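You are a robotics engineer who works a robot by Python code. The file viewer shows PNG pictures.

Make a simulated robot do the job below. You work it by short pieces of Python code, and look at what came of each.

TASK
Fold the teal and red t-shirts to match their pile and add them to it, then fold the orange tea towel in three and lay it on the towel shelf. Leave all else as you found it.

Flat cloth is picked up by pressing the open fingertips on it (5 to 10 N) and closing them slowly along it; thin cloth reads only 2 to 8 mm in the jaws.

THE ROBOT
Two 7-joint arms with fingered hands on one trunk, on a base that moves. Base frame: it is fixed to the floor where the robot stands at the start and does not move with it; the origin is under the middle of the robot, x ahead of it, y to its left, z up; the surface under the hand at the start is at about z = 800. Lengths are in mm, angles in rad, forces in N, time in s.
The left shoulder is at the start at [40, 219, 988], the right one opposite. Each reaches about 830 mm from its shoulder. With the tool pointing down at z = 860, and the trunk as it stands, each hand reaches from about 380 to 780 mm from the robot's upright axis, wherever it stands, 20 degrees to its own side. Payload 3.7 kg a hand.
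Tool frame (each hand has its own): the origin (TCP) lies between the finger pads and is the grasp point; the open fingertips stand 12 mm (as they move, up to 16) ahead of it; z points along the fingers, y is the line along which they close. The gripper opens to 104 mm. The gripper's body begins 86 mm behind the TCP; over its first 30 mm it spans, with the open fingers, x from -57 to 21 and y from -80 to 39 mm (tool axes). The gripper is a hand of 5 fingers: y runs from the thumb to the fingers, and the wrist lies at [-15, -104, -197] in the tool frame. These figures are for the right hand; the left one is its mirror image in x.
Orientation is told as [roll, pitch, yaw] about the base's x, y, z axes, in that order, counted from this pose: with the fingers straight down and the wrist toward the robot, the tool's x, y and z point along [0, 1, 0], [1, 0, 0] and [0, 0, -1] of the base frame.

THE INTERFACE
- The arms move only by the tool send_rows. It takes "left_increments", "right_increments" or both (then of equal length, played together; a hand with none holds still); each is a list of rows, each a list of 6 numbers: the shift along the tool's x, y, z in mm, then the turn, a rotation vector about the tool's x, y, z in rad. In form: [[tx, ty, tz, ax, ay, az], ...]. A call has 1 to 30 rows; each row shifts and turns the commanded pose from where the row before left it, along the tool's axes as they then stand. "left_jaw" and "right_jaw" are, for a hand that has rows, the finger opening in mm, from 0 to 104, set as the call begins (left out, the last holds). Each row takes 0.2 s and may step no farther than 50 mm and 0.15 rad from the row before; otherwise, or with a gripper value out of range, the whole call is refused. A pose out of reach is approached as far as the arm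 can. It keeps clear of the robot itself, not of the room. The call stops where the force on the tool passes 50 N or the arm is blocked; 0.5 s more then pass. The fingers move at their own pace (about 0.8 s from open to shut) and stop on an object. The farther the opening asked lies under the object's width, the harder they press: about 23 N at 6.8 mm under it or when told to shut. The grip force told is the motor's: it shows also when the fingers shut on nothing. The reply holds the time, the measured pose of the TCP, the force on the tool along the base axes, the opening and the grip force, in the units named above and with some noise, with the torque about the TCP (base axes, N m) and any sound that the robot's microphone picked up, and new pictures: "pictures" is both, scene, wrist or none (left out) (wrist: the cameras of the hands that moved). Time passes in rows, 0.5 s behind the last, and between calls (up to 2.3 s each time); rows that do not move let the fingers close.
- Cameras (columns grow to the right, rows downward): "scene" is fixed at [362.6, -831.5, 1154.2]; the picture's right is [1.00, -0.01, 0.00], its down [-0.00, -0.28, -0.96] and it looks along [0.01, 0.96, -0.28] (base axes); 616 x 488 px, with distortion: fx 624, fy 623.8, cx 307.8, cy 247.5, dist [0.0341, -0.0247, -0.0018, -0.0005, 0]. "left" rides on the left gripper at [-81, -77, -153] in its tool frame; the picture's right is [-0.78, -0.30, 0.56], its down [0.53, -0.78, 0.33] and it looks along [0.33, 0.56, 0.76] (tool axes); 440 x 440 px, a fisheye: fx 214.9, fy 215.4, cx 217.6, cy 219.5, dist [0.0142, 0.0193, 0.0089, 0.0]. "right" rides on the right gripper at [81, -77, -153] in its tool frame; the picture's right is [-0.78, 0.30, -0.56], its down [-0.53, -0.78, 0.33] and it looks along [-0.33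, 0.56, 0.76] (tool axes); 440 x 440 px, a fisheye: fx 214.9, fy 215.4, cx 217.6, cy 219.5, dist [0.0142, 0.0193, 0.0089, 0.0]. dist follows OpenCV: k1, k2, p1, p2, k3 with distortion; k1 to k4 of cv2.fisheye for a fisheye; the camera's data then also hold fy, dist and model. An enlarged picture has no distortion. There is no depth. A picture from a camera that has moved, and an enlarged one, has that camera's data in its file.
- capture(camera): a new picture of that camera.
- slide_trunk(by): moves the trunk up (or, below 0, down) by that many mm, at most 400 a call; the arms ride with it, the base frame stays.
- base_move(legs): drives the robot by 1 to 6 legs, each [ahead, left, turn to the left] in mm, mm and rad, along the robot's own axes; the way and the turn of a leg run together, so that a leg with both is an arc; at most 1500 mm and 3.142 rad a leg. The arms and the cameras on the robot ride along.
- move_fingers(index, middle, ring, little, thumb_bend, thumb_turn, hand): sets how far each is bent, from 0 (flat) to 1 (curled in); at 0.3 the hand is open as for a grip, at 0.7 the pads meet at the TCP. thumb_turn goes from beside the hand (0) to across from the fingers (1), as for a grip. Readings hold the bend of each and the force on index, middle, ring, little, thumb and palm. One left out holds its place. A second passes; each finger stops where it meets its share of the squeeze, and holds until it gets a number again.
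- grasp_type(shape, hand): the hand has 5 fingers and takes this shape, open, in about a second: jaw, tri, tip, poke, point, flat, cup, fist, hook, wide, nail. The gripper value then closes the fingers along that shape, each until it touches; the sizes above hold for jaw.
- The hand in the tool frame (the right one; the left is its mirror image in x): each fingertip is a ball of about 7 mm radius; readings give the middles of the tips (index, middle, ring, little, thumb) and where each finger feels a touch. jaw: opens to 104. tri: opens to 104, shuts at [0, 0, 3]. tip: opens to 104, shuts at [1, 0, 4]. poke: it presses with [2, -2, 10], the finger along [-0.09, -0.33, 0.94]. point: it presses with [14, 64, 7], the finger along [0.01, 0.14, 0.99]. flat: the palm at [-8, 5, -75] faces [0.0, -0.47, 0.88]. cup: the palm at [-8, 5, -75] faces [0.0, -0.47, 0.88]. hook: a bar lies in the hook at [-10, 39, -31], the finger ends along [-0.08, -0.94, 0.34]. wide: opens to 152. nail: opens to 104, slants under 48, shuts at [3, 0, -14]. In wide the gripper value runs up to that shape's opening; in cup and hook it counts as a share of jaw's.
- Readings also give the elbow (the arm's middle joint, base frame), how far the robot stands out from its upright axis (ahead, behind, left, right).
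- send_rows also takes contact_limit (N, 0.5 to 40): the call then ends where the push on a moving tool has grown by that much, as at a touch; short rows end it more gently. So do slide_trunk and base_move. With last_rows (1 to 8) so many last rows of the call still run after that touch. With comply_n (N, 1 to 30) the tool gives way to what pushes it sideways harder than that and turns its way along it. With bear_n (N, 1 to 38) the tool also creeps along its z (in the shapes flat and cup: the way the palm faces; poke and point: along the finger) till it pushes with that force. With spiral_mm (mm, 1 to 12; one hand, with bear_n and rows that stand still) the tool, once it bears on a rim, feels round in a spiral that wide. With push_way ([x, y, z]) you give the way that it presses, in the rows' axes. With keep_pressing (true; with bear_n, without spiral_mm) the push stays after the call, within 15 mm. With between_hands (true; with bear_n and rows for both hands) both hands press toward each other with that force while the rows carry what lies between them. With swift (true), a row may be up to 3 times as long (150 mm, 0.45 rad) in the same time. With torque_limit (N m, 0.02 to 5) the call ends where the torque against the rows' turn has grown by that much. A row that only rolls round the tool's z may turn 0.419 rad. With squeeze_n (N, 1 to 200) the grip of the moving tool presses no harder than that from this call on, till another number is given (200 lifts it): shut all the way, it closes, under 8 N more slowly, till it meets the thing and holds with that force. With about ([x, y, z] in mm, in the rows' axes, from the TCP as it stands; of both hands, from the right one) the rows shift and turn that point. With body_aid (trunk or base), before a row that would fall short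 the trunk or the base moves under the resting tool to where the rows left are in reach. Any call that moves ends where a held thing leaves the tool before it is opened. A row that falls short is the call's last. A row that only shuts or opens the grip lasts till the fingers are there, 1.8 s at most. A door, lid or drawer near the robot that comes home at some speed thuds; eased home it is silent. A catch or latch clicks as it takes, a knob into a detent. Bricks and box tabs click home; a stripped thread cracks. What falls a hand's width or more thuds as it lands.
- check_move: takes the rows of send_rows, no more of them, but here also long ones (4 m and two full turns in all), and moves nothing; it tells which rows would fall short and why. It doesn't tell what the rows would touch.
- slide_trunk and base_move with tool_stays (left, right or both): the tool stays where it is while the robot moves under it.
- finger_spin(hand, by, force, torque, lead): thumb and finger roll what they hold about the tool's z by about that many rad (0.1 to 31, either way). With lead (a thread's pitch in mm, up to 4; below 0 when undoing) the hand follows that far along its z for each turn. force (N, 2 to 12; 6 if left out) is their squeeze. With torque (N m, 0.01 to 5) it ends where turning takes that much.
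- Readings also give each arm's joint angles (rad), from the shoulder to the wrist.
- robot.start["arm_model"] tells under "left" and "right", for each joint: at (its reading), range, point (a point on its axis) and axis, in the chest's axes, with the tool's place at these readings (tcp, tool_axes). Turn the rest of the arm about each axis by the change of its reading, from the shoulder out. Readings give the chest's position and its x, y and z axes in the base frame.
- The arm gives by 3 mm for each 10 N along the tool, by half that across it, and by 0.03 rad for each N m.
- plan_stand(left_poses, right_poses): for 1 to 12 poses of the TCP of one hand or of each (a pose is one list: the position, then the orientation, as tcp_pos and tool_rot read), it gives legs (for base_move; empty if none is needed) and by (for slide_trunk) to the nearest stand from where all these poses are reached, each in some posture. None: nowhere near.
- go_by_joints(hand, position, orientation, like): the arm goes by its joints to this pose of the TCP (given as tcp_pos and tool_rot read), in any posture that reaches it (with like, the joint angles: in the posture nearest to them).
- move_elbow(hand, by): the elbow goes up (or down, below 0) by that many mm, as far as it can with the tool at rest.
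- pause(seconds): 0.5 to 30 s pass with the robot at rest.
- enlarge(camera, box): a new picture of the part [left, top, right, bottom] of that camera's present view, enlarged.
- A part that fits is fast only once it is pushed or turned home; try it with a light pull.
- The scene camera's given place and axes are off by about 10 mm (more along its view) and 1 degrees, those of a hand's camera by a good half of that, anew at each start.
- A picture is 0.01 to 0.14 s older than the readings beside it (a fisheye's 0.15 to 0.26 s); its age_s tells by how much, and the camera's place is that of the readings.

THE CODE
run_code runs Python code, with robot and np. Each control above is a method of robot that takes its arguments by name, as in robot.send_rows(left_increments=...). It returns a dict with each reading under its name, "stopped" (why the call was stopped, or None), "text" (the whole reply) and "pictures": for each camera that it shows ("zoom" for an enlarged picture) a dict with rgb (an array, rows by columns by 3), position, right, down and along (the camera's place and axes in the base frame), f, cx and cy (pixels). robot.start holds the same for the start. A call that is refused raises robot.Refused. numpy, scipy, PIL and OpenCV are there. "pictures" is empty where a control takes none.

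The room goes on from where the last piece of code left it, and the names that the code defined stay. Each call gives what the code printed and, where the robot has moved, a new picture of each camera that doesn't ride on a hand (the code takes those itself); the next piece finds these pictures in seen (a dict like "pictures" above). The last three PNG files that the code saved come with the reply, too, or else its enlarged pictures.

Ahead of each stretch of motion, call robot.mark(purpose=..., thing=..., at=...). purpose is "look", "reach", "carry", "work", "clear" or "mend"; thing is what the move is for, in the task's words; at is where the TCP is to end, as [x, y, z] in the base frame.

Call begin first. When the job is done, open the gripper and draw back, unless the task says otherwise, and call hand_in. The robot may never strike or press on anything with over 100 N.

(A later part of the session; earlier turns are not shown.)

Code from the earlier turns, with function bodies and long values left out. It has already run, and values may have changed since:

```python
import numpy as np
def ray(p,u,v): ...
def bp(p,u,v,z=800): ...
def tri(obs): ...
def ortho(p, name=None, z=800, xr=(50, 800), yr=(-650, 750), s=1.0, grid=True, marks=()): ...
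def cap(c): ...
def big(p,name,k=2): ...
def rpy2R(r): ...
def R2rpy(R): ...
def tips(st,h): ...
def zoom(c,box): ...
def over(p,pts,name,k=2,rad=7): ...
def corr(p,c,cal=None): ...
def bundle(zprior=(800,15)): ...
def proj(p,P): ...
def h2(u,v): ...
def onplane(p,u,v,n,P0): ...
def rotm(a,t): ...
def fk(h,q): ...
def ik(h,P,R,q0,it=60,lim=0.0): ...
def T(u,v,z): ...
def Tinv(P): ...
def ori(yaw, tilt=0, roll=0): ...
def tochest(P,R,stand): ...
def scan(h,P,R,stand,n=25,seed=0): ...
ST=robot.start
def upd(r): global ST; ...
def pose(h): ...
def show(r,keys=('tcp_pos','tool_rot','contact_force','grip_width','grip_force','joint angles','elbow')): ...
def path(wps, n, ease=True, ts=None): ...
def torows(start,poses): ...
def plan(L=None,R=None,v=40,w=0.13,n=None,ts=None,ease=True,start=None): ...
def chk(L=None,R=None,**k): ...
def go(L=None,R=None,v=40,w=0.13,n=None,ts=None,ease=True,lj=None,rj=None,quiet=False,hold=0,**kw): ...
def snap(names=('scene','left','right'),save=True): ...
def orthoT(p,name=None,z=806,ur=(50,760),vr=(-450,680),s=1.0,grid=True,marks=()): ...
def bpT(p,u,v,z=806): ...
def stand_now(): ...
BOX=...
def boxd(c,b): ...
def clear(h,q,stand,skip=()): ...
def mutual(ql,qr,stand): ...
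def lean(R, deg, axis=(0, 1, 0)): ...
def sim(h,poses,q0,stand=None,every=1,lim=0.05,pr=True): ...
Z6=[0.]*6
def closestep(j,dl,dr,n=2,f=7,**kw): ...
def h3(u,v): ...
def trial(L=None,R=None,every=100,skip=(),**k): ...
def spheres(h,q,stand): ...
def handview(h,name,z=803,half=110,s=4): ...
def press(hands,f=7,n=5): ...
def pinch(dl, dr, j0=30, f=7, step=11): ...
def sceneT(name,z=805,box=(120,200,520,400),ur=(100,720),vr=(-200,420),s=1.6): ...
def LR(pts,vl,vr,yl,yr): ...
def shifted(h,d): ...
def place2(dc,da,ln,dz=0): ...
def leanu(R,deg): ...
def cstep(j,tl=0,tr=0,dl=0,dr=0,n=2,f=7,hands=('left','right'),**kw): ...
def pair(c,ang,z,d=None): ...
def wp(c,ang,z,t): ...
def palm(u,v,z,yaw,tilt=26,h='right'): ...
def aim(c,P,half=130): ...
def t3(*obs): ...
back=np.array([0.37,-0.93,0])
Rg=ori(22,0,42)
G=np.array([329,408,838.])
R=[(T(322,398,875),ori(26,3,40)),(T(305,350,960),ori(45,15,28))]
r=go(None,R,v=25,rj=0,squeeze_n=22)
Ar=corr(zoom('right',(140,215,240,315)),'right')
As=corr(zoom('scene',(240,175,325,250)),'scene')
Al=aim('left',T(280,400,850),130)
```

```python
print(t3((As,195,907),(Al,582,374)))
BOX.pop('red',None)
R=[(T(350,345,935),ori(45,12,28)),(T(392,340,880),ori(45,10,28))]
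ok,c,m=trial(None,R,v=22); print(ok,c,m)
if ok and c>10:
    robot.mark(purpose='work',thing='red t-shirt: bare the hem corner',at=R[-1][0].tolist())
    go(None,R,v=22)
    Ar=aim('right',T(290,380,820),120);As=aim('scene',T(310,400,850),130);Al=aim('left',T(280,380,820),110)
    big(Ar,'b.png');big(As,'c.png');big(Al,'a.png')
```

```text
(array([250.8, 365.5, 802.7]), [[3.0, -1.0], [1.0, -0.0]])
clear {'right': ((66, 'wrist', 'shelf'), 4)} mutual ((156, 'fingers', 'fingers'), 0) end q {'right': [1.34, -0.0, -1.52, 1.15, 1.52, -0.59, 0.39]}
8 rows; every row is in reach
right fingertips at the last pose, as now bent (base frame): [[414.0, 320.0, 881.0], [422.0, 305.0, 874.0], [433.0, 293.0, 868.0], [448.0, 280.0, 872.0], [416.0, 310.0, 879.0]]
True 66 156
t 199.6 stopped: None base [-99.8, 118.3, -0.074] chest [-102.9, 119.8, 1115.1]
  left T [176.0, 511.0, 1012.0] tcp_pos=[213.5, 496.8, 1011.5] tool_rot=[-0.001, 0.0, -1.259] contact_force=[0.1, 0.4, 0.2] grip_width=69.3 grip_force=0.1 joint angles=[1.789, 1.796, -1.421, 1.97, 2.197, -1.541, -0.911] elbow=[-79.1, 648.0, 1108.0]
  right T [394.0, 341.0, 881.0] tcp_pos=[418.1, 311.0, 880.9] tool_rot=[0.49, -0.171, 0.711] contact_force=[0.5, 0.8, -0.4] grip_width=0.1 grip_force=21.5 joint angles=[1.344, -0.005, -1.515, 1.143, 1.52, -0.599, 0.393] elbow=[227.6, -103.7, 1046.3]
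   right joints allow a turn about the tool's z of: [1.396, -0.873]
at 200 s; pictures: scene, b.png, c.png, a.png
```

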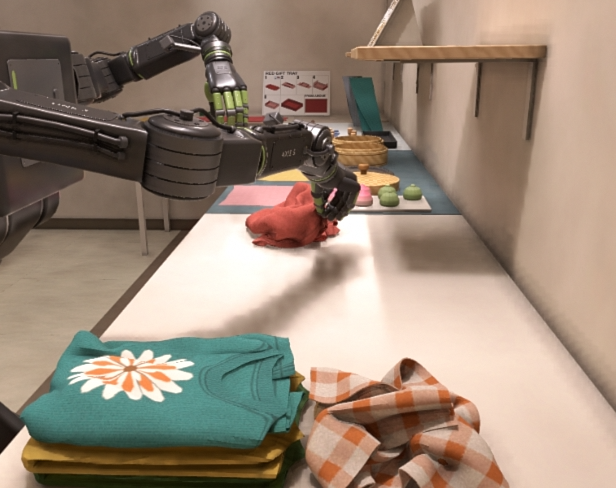

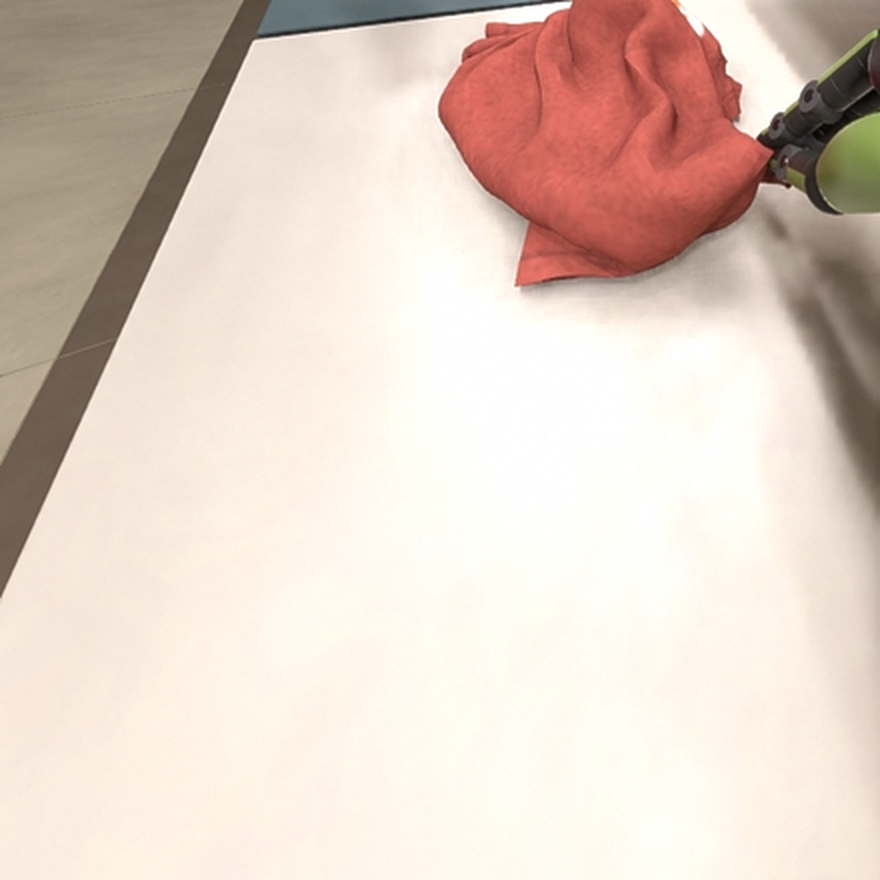

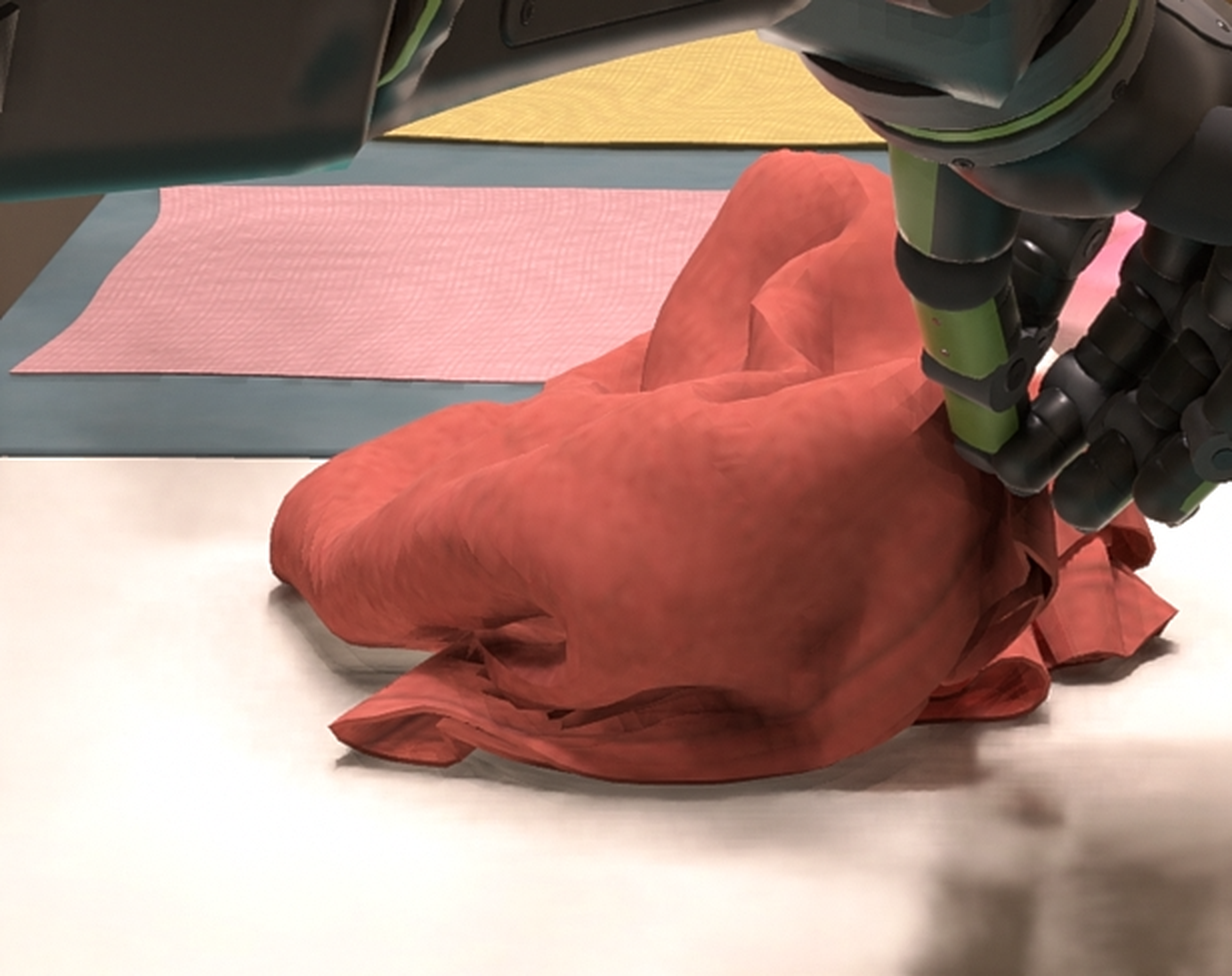

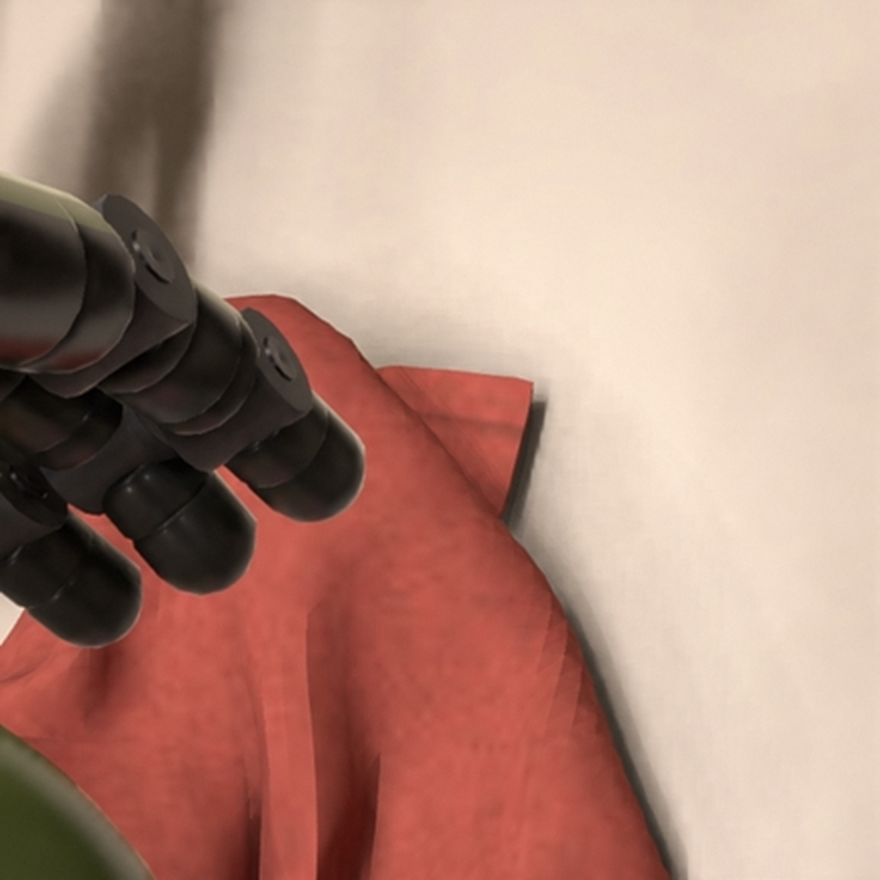

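```python
print(Tinv(pose('left')[0]), Tinv(pose('right')[0]))
print(BOX)
```

```text
[ 176.09581659  511.25605461 1011.5       ] [393.90256194 341.12956732 880.9       ]
{'shelf': ([453, 143, 1145], [720, 610, 1170]), 'wall': ([713, -2000, 0], [900, 3000, 3000]), 'table': ([110, -420, 760], [720, 1500, 801]), 'pile': ([145, -380, 800], [395, -165, 875]), 'towel': ([395, -390, 800], [580, -205, 880]), 'brk': ([700, 180, 1030], [720, 205, 1150]), 'wood': ([-1500, -1100, 700], [720, -420, 803]), 'grey': ([80, -680, 800], [290, -440, 835]), 'buns': ([380, 640, 800], [700, 1300, 900])}
at 200 s; pictures: none, as the robot has not moved
```

```python
S=snap()
print(t3((As,331,727),(Al,533,382),(Ar,516,286)))
```

```text
(array([254.9, 360.5, 808.1]), [[2.0, 3.0], [2.0, -4.0], [-0.0, -2.0]])
at 200 s; pictures: scene.png, left.png, right.png
```

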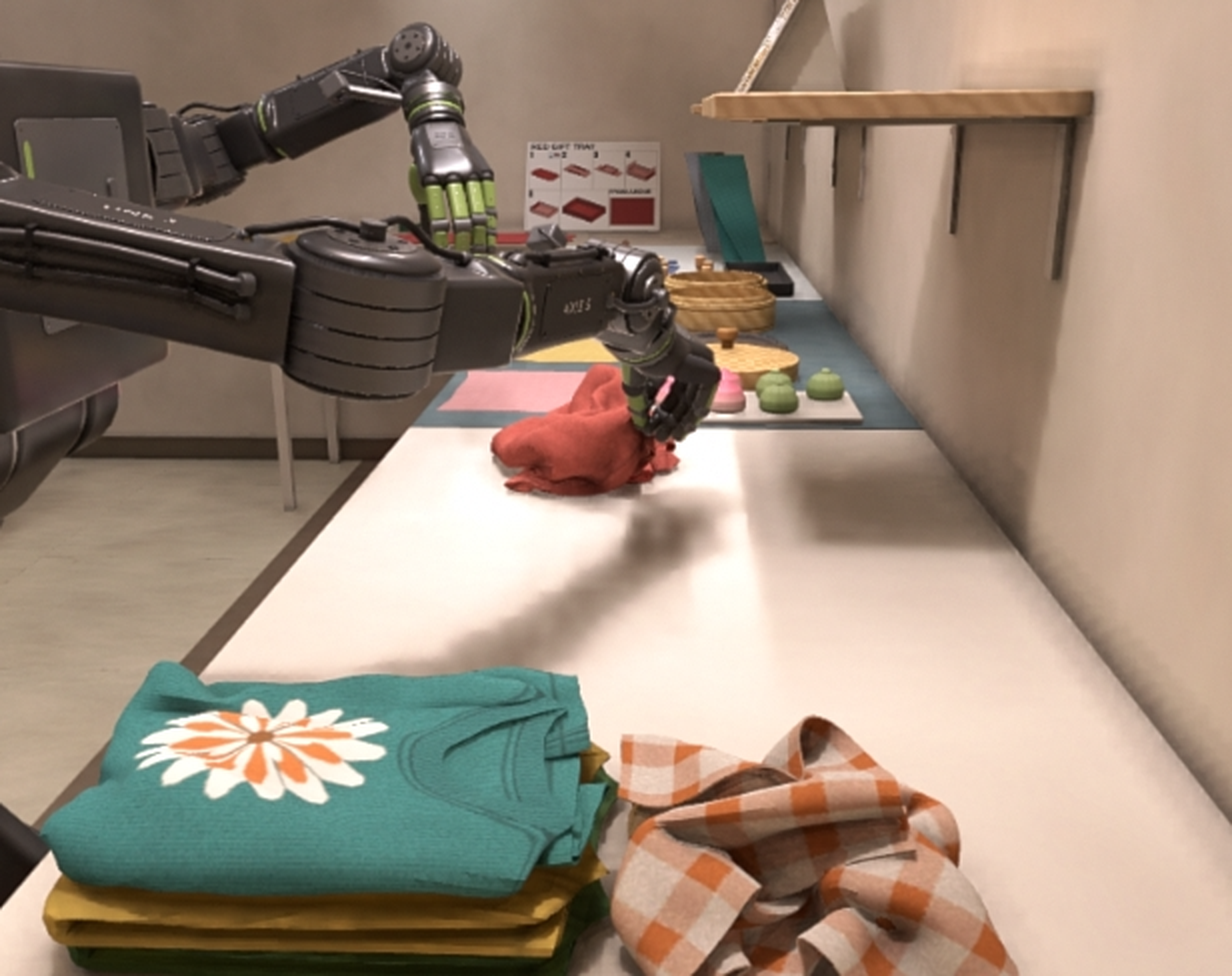

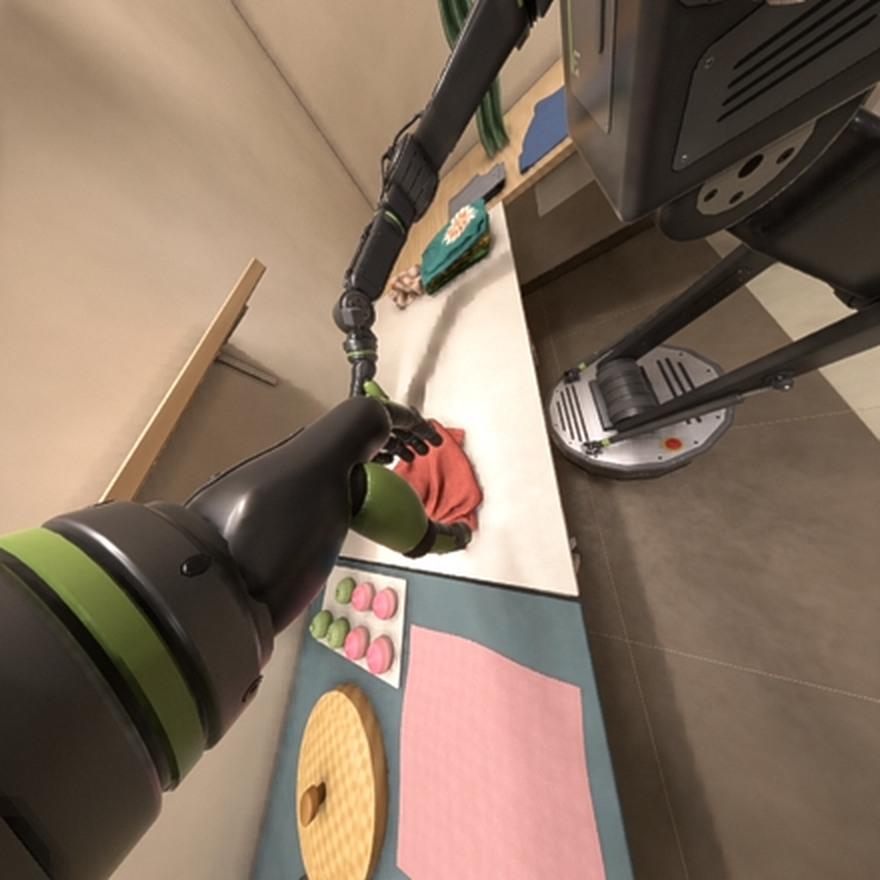

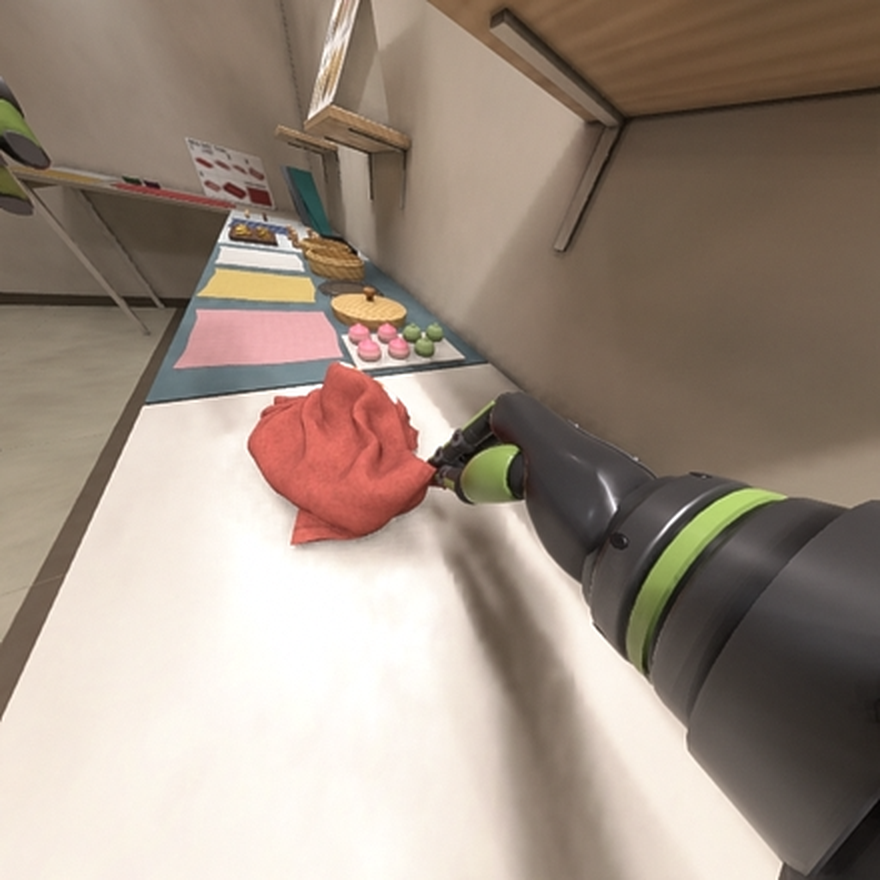

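```python
PA=T(275,380,815)
As=aim('scene',PA,110); Al=aim('left',PA,110); Ar=aim('right',PA,110)
big(As,'s.png'); big(Al,'l.png'); big(Ar,'r.png')
```

```text
at 200 s; pictures: s.png, l.png, r.png
```

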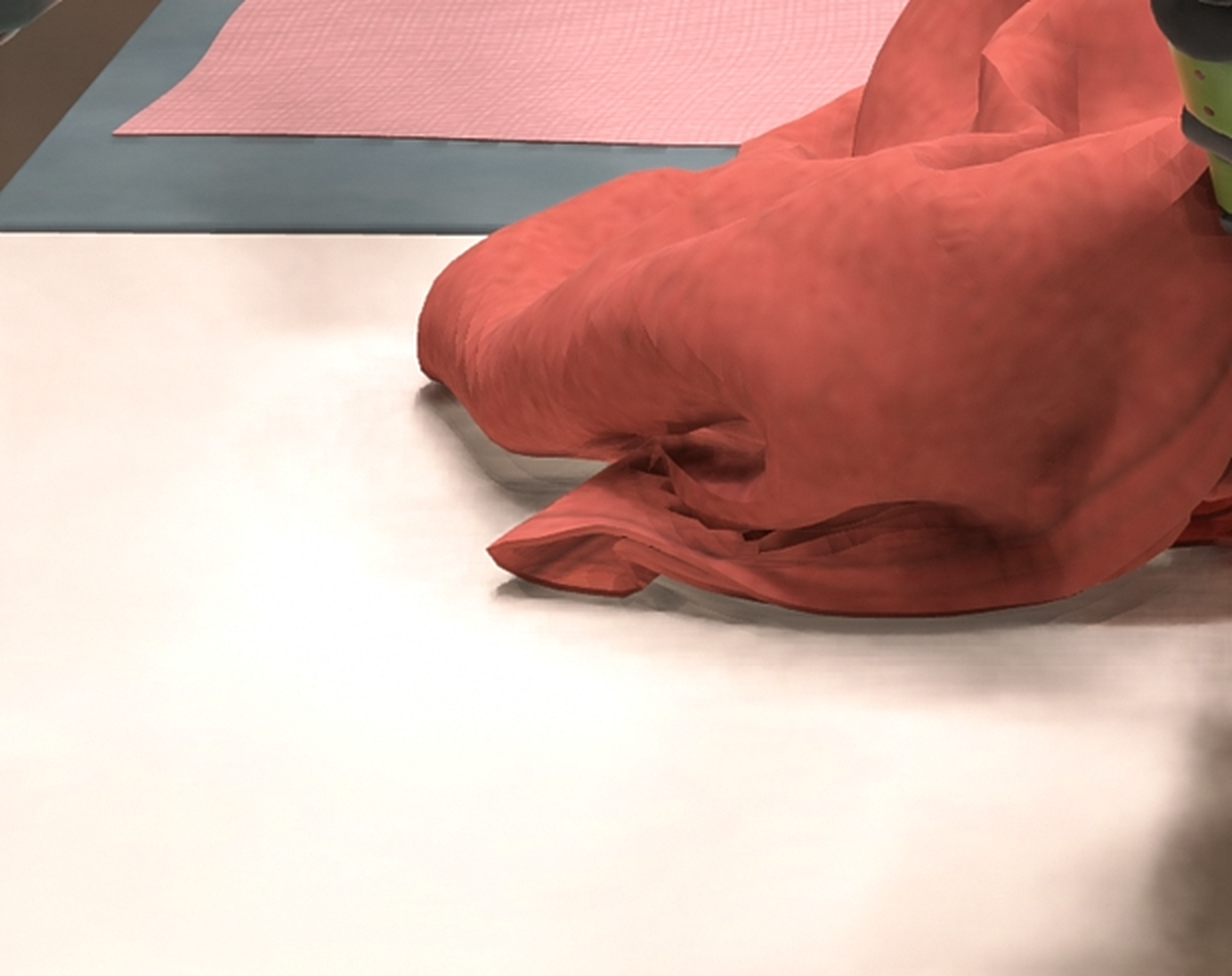

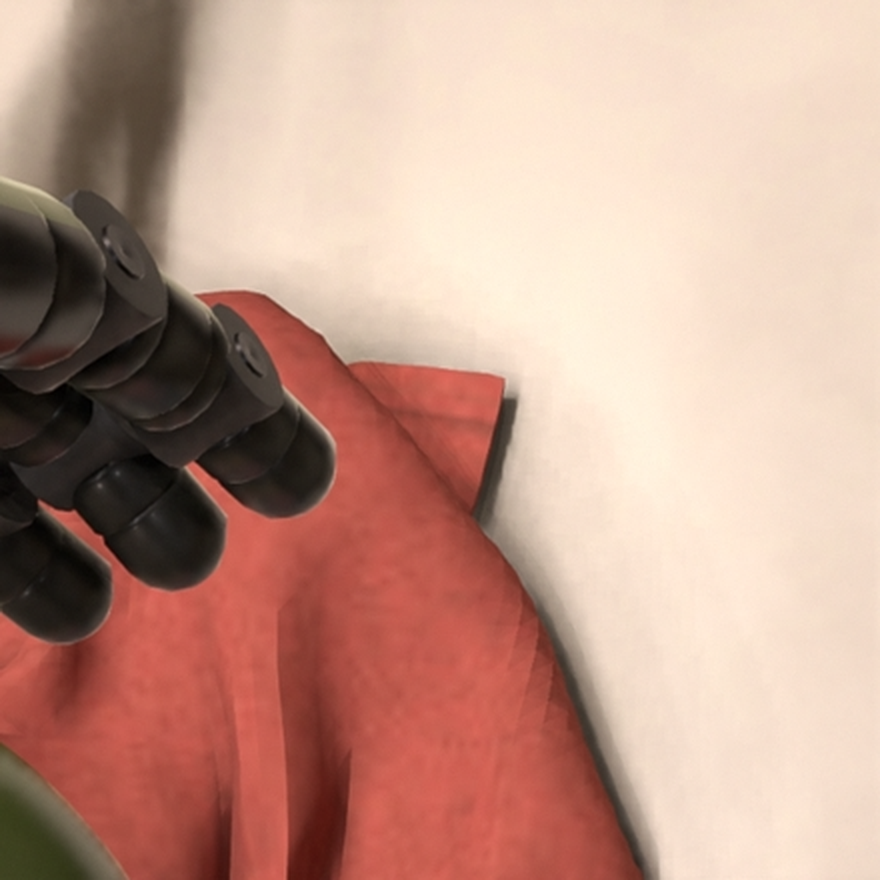

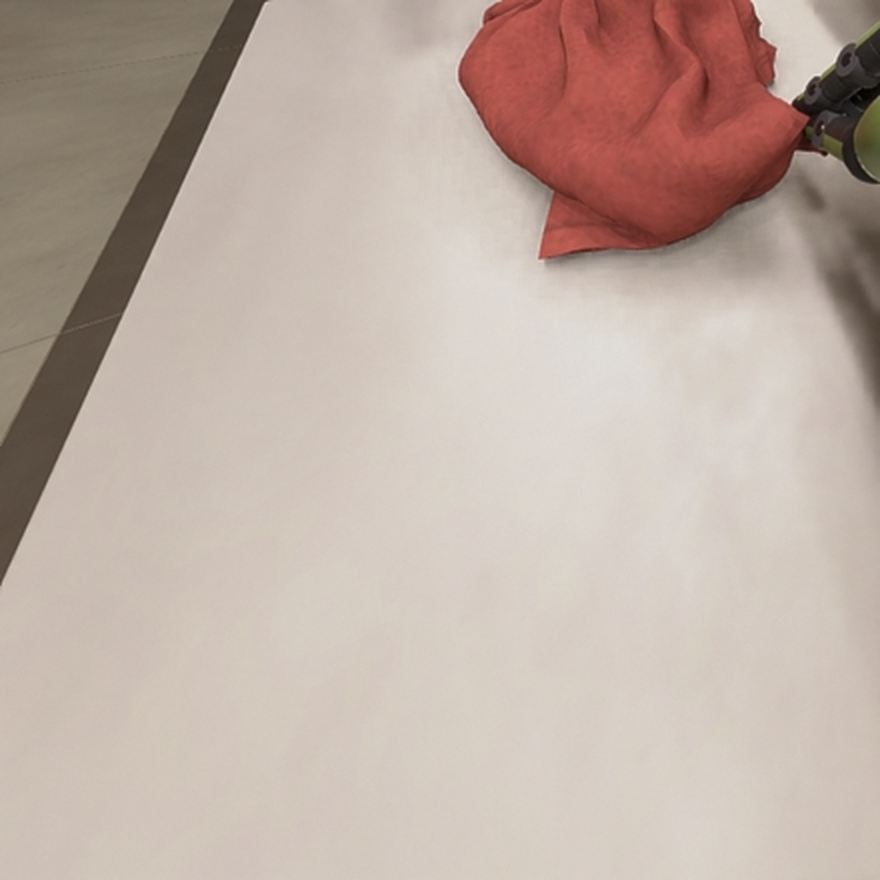

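```python
print(t3((As,488,549),(Al,504,378),(Ar,539,259)))
for z in (810,):
    print('seam L',bpT(Al,474,515,z),'hem L',bpT(Al,350,364,z),'seam R',bpT(Ar,552,191,z),'hem R',bpT(Ar,650,249,z), 'S',bpT(As,610,462,z),bpT(As,655,455,z))
print(Tinv(Al['position']),Tinv(Ar['position']),Tinv(As['position']))
orthoT(Al,'l.png',z=810,ur=(180,400),vr=(290,510),s=4)
orthoT(Ar,'r.png',z=810,ur=(180,400),vr=(290,510),s=4)
print(np.round(ST['left_joint angles'],2),np.round(ST['right_joint angles'],2))
```

```text
(array([254.7, 360.5, 808.2]), [[3.0, 3.0], [2.0, -4.0], [-0.0, -2.0]])
seam L [264.5 400.2 810. ] hem L [303.5 347.5 810. ] seam R [264.  392.1 810. ] hem R [303.9 338.9 810. ] S [268.9 415.6 810. ] [276.7 420.6 810. ]
[  75.77791844  545.48480989 1155.79795282] [ 314.42204186  259.99665433 1040.61429591] [ 420.66306194 -814.86153485 1157.75193081]
[ 1.79  1.8  -1.42  1.97  2.2  -1.54 -0.91] [ 1.34 -0.   -1.52  1.14  1.52 -0.6   0.39]
at 200 s; pictures: l.png, r.png
```

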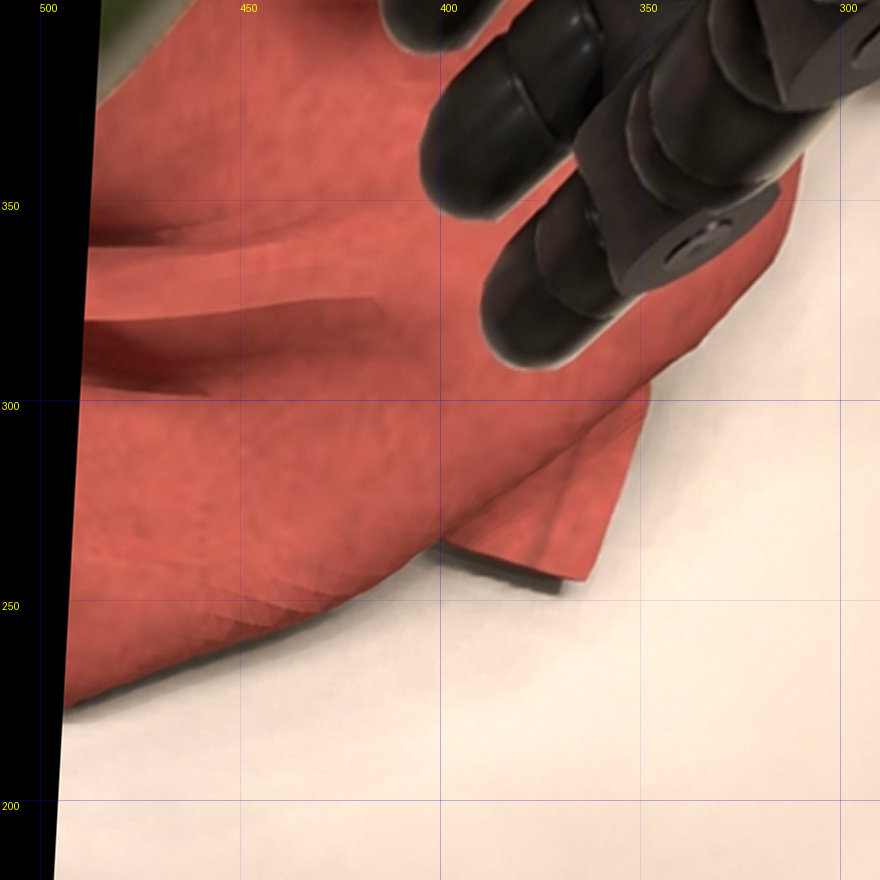

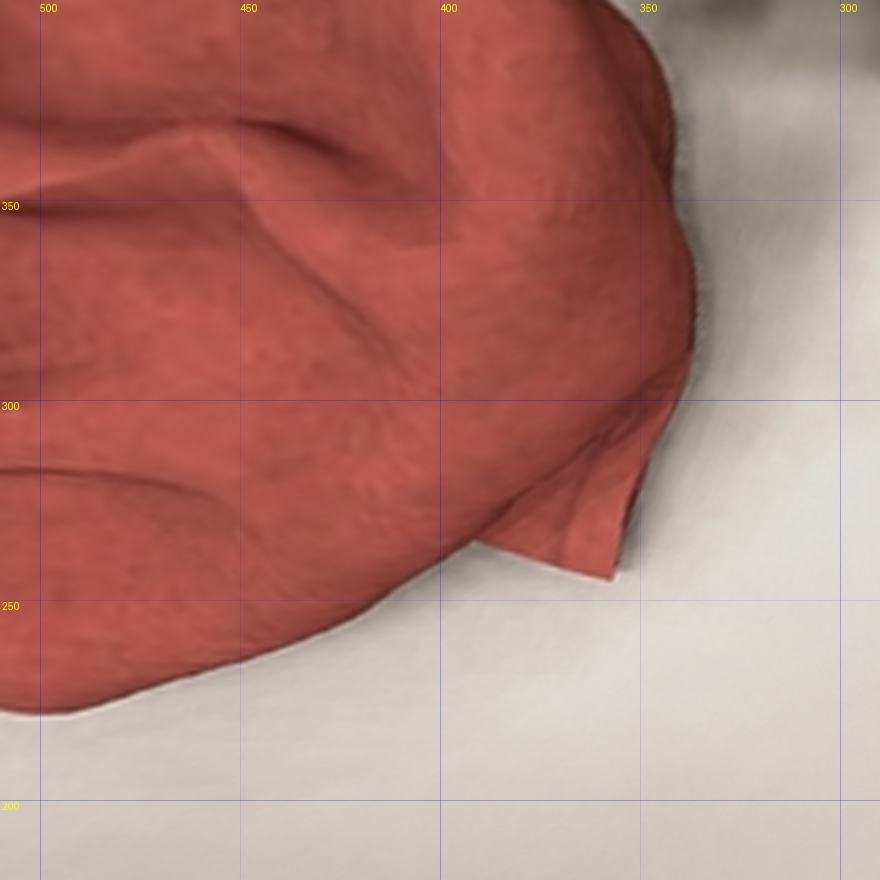

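```python
Ra=ori(-20,0,10)
PAg=T(273,369,821)
L=[(T(215,420,915),ori(-35,0,5)),(T(246,376,830),Ra),(PAg,Ra)]
print(trial(L,None,ts=[0,1.6,3,3.7],v=35))
def tipsat(h,P,R,j):
    s=-1 if h=='left' else 1; a=(j+15)/2
    t=np.array([[6*s,a,3],[-11*s,a,4],[-28*s,a,0],[-43*s,a,-17],[0,-a,2.5]])
    return np.round([Tinv(P+R@x) for x in t])
for P,R in L: print(tipsat('left',P,R,36).tolist())
```

```text
clear {'left': ((72, 'knuckle', 'table'), 11)} mutual ((56, 'knuckle', 'thumb'), 12) end q {'left': [1.41, 1.3, -1.81, 2.38, 0.6, -1.03, 0.97]}
13 rows; every row is in reach
left fingertips at the last pose, as now bent (base frame): [[335.0, 326.0, 815.0], [341.0, 341.0, 818.0], [348.0, 356.0, 825.0], [355.0, 366.0, 840.0], [259.0, 366.0, 817.0]]
(True, 72, 56)
[[233.0, 401.0, 911.0], [242.0, 415.0, 912.0], [252.0, 428.0, 917.0], [260.0, 439.0, 936.0], [194.0, 435.0, 913.0]]
[[268.0, 362.0, 826.0], [274.0, 378.0, 828.0], [279.0, 393.0, 835.0], [283.0, 404.0, 854.0], [222.0, 385.0, 828.0]]
[[295.0, 355.0, 817.0], [301.0, 371.0, 819.0], [306.0, 386.0, 826.0], [310.0, 397.0, 845.0], [249.0, 378.0, 819.0]]
at 200 s; pictures: scene
```

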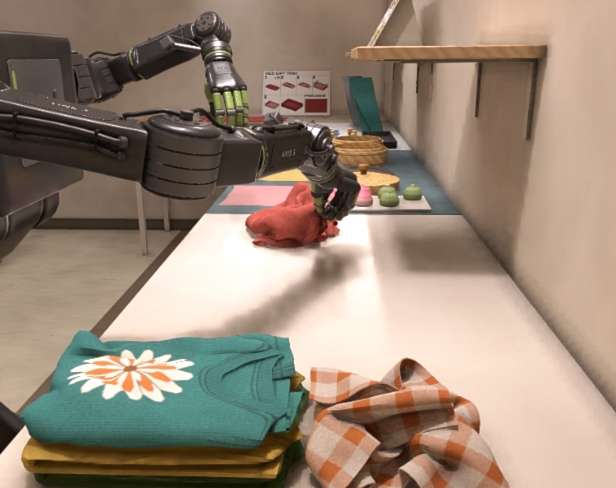

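```python
robot.mark(purpose='reach',thing='red t-shirt',at=PAg.tolist())
L=[(T(205,410,915),ori(-35,0,5)),(T(242,370,832),Ra),(PAg,Ra)]
r=go(L,None,ts=[0,1.6,3,3.9],v=35,lj=36)
As=aim('scene',PA,110); Al=aim('left',PAg,90)
big(As,'s.png'); big(Al,'l.png'); big(corr(zoom('right',(110,170,230,290)),'right'),'r.png')
print(np.round([Tinv(t) for t in tips(ST,'left')]))
```

```text
t 201.6 stopped: None base [-99.7, 118.3, -0.074] chest [-102.5, 119.4, 1115.1]
  left T [211.0, 400.0, 898.0] tcp_pos=[239.6, 383.1, 897.8] tool_rot=[0.103, 0.005, -0.637] contact_force=[-0.2, -0.6, 0.9] grip_width=36.9 grip_force=0.0 joint angles=[1.517, 1.709, -1.611, 2.513, 1.211, -0.918, 0.312] elbow=[-50.7, 651.0, 1115.3]
  right T [394.0, 341.0, 881.0] tcp_pos=[417.9, 310.8, 881.3] tool_rot=[0.489, -0.174, 0.712] contact_force=[0.1, 0.1, 0.5] grip_width=0.1 grip_force=22.2 joint angles=[1.344, -0.002, -1.517, 1.148, 1.515, -0.595, 0.398] elbow=[229.1, -107.6, 1045.9]
   left hand out of reach, approached as far as the arm can: row 7 (row 7: joint 4 at its end (1 is at the shoulder); short by 7.0 mm and 0.017 rad) | left joints allow a turn about the tool's z of: [3.84, 0.0]
[[229. 382. 892.]
 [237. 396. 895.]
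 [246. 410. 899.]
 [256. 419. 914.]
 [188. 414. 895.]]
at 202 s; pictures: scene, s.png, l.png, r.png
```

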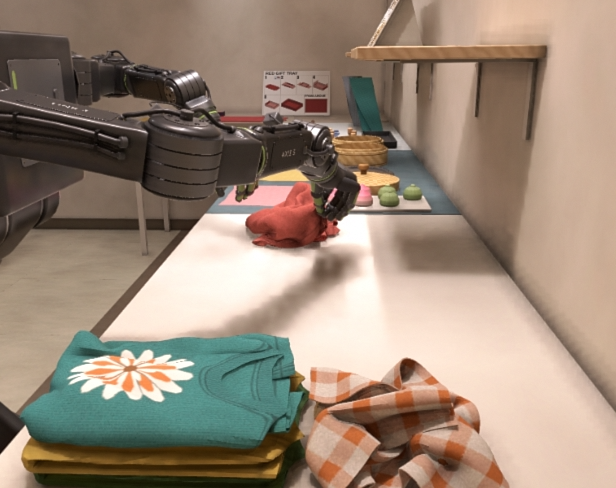

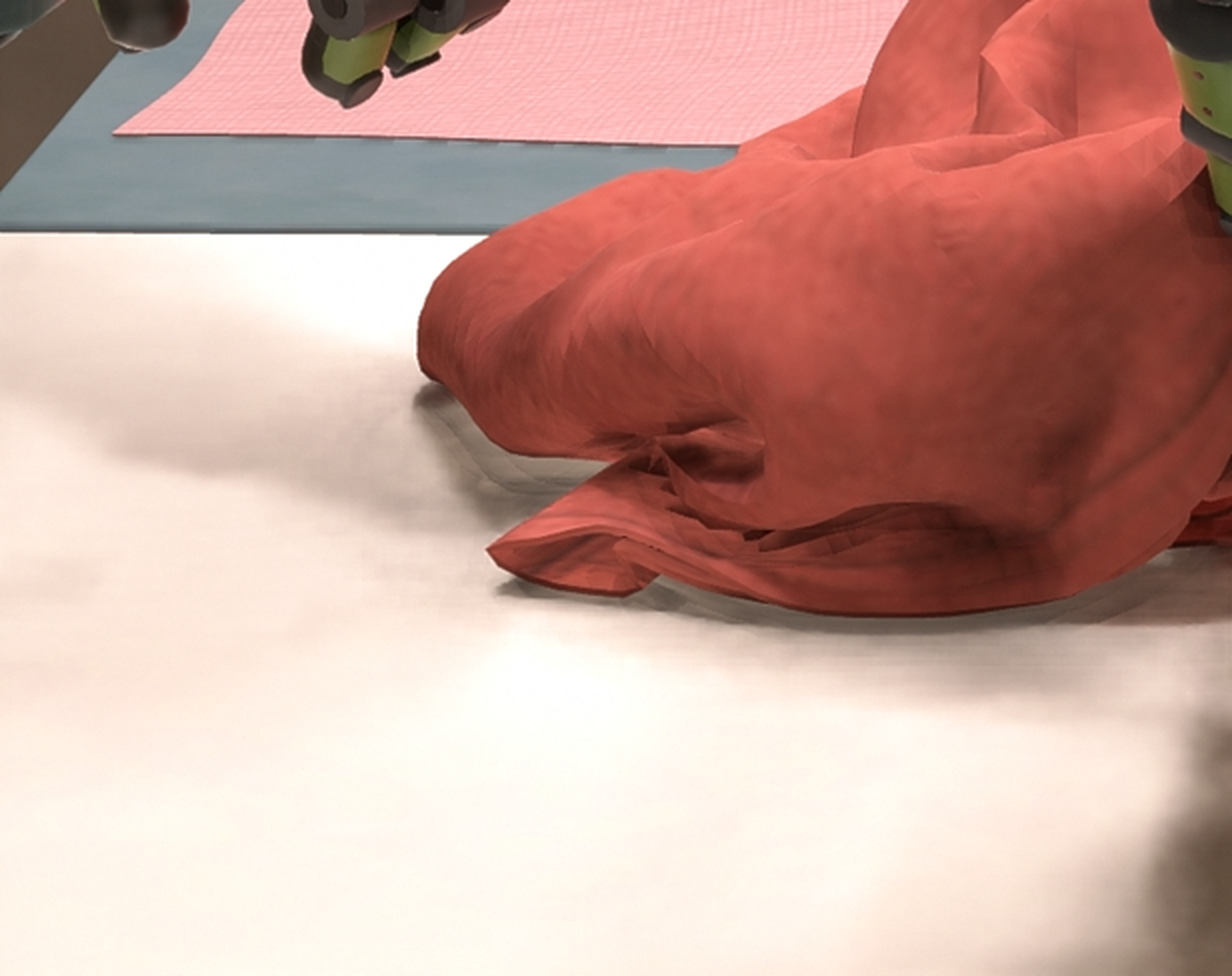

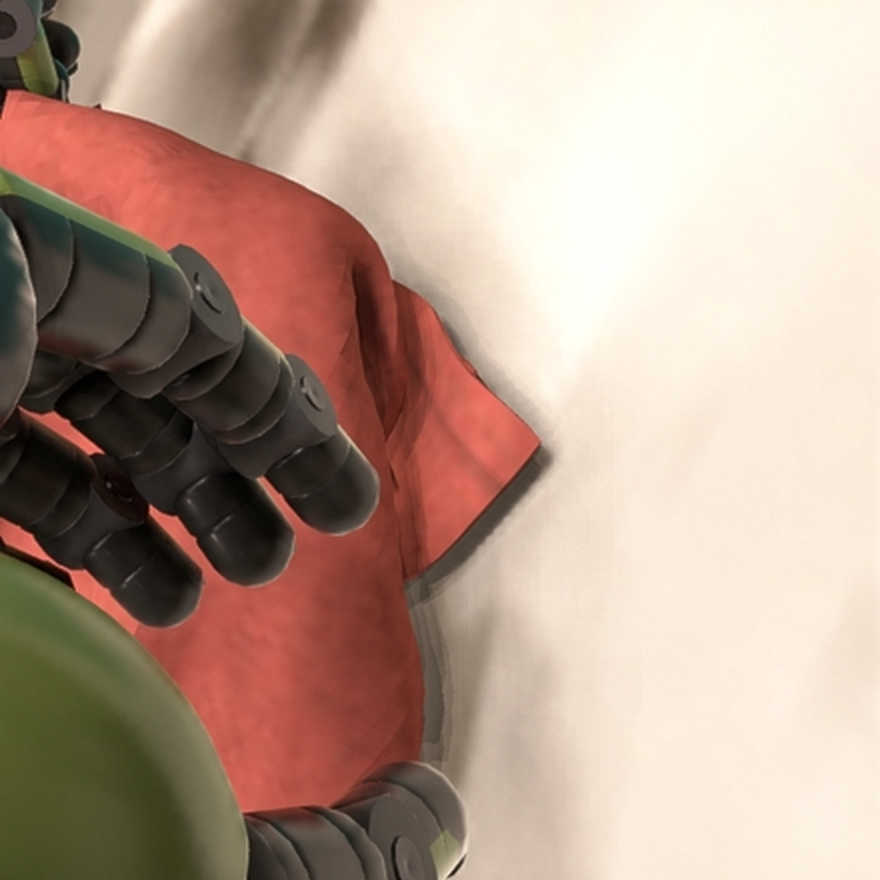

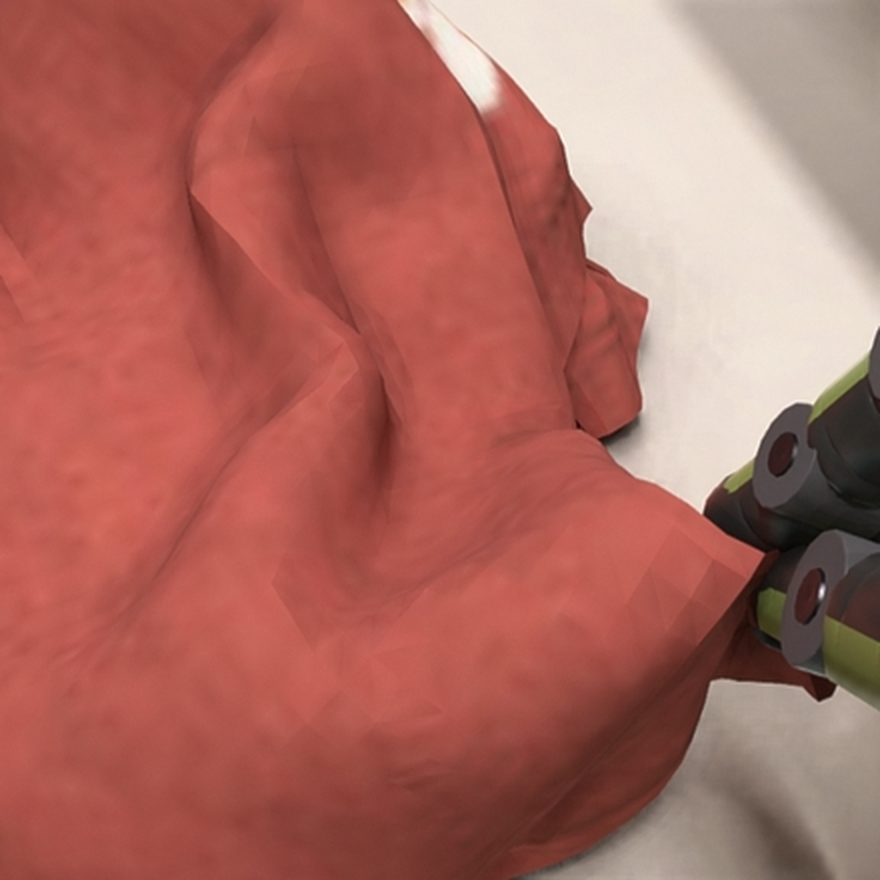

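```python
print(t3((As,488,549),(Al,540,443),(Ar,539,259)))
L=[(T(244,374,834),ori(-22,0,9)),(PAg,Ra)]
ok=trial(L,None,ts=[0,2,3],v=25); print(ok)
if ok[0]:
    r=go(L,None,ts=[0,2,3],v=25)
    As=aim('scene',PA,110); Al=aim('left',PAg,90)
    big(As,'s.png'); big(Al,'l.png'); big(corr(zoom('right',(90,190,190,290)),'right'),'r.png')
    print(np.round([Tinv(t) for t in tips(ST,'left')]))
```

```text
(array([253.9, 358.6, 808.9]), [[-0.0, 3.0], [-2.0, -2.0], [-1.0, -0.0]])
clear {'left': ((72, 'knuckle', 'table'), 6)} mutual ((57, 'knuckle', 'thumb'), 6) end q {'left': [1.38, 1.31, -1.78, 2.38, 0.6, -1.03, 0.96]}
7 rows; every row is in reach
left fingertips at the last pose, as now bent (base frame): [[321.0, 333.0, 814.0], [328.0, 348.0, 817.0], [334.0, 363.0, 823.0], [342.0, 372.0, 839.0], [277.0, 359.0, 817.0]]
(True, 72, 57)
t 203.4 stopped: None base [-99.8, 118.3, -0.074] chest [-102.4, 118.8, 1114.4]
  left T [273.0, 368.0, 820.0] tcp_pos=[299.2, 346.9, 819.8] tool_rot=[0.177, 0.003, -0.427] contact_force=[-0.4, 0.9, 0.3] grip_width=37.0 grip_force=0.0 joint angles=[1.407, 1.307, -1.81, 2.379, 0.602, -1.031, 0.958] elbow=[72.3, 626.5, 1094.9]
  right T [394.0, 341.0, 881.0] tcp_pos=[418.0, 310.5, 881.4] tool_rot=[0.489, -0.174, 0.712] contact_force=[0.8, 0.0, 0.5] grip_width=0.1 grip_force=21.7 joint angles=[1.346, -0.002, -1.517, 1.15, 1.513, -0.593, 0.4] elbow=[229.1, -107.6, 1045.9]
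   left joints allow a turn about the tool's z of: [3.142, -1.745]
[[295. 355. 814.]
 [299. 370. 818.]
 [305. 385. 823.]
 [312. 395. 839.]
 [248. 377. 817.]]
at 203 s; pictures: scene, s.png, l.png, r.png
```

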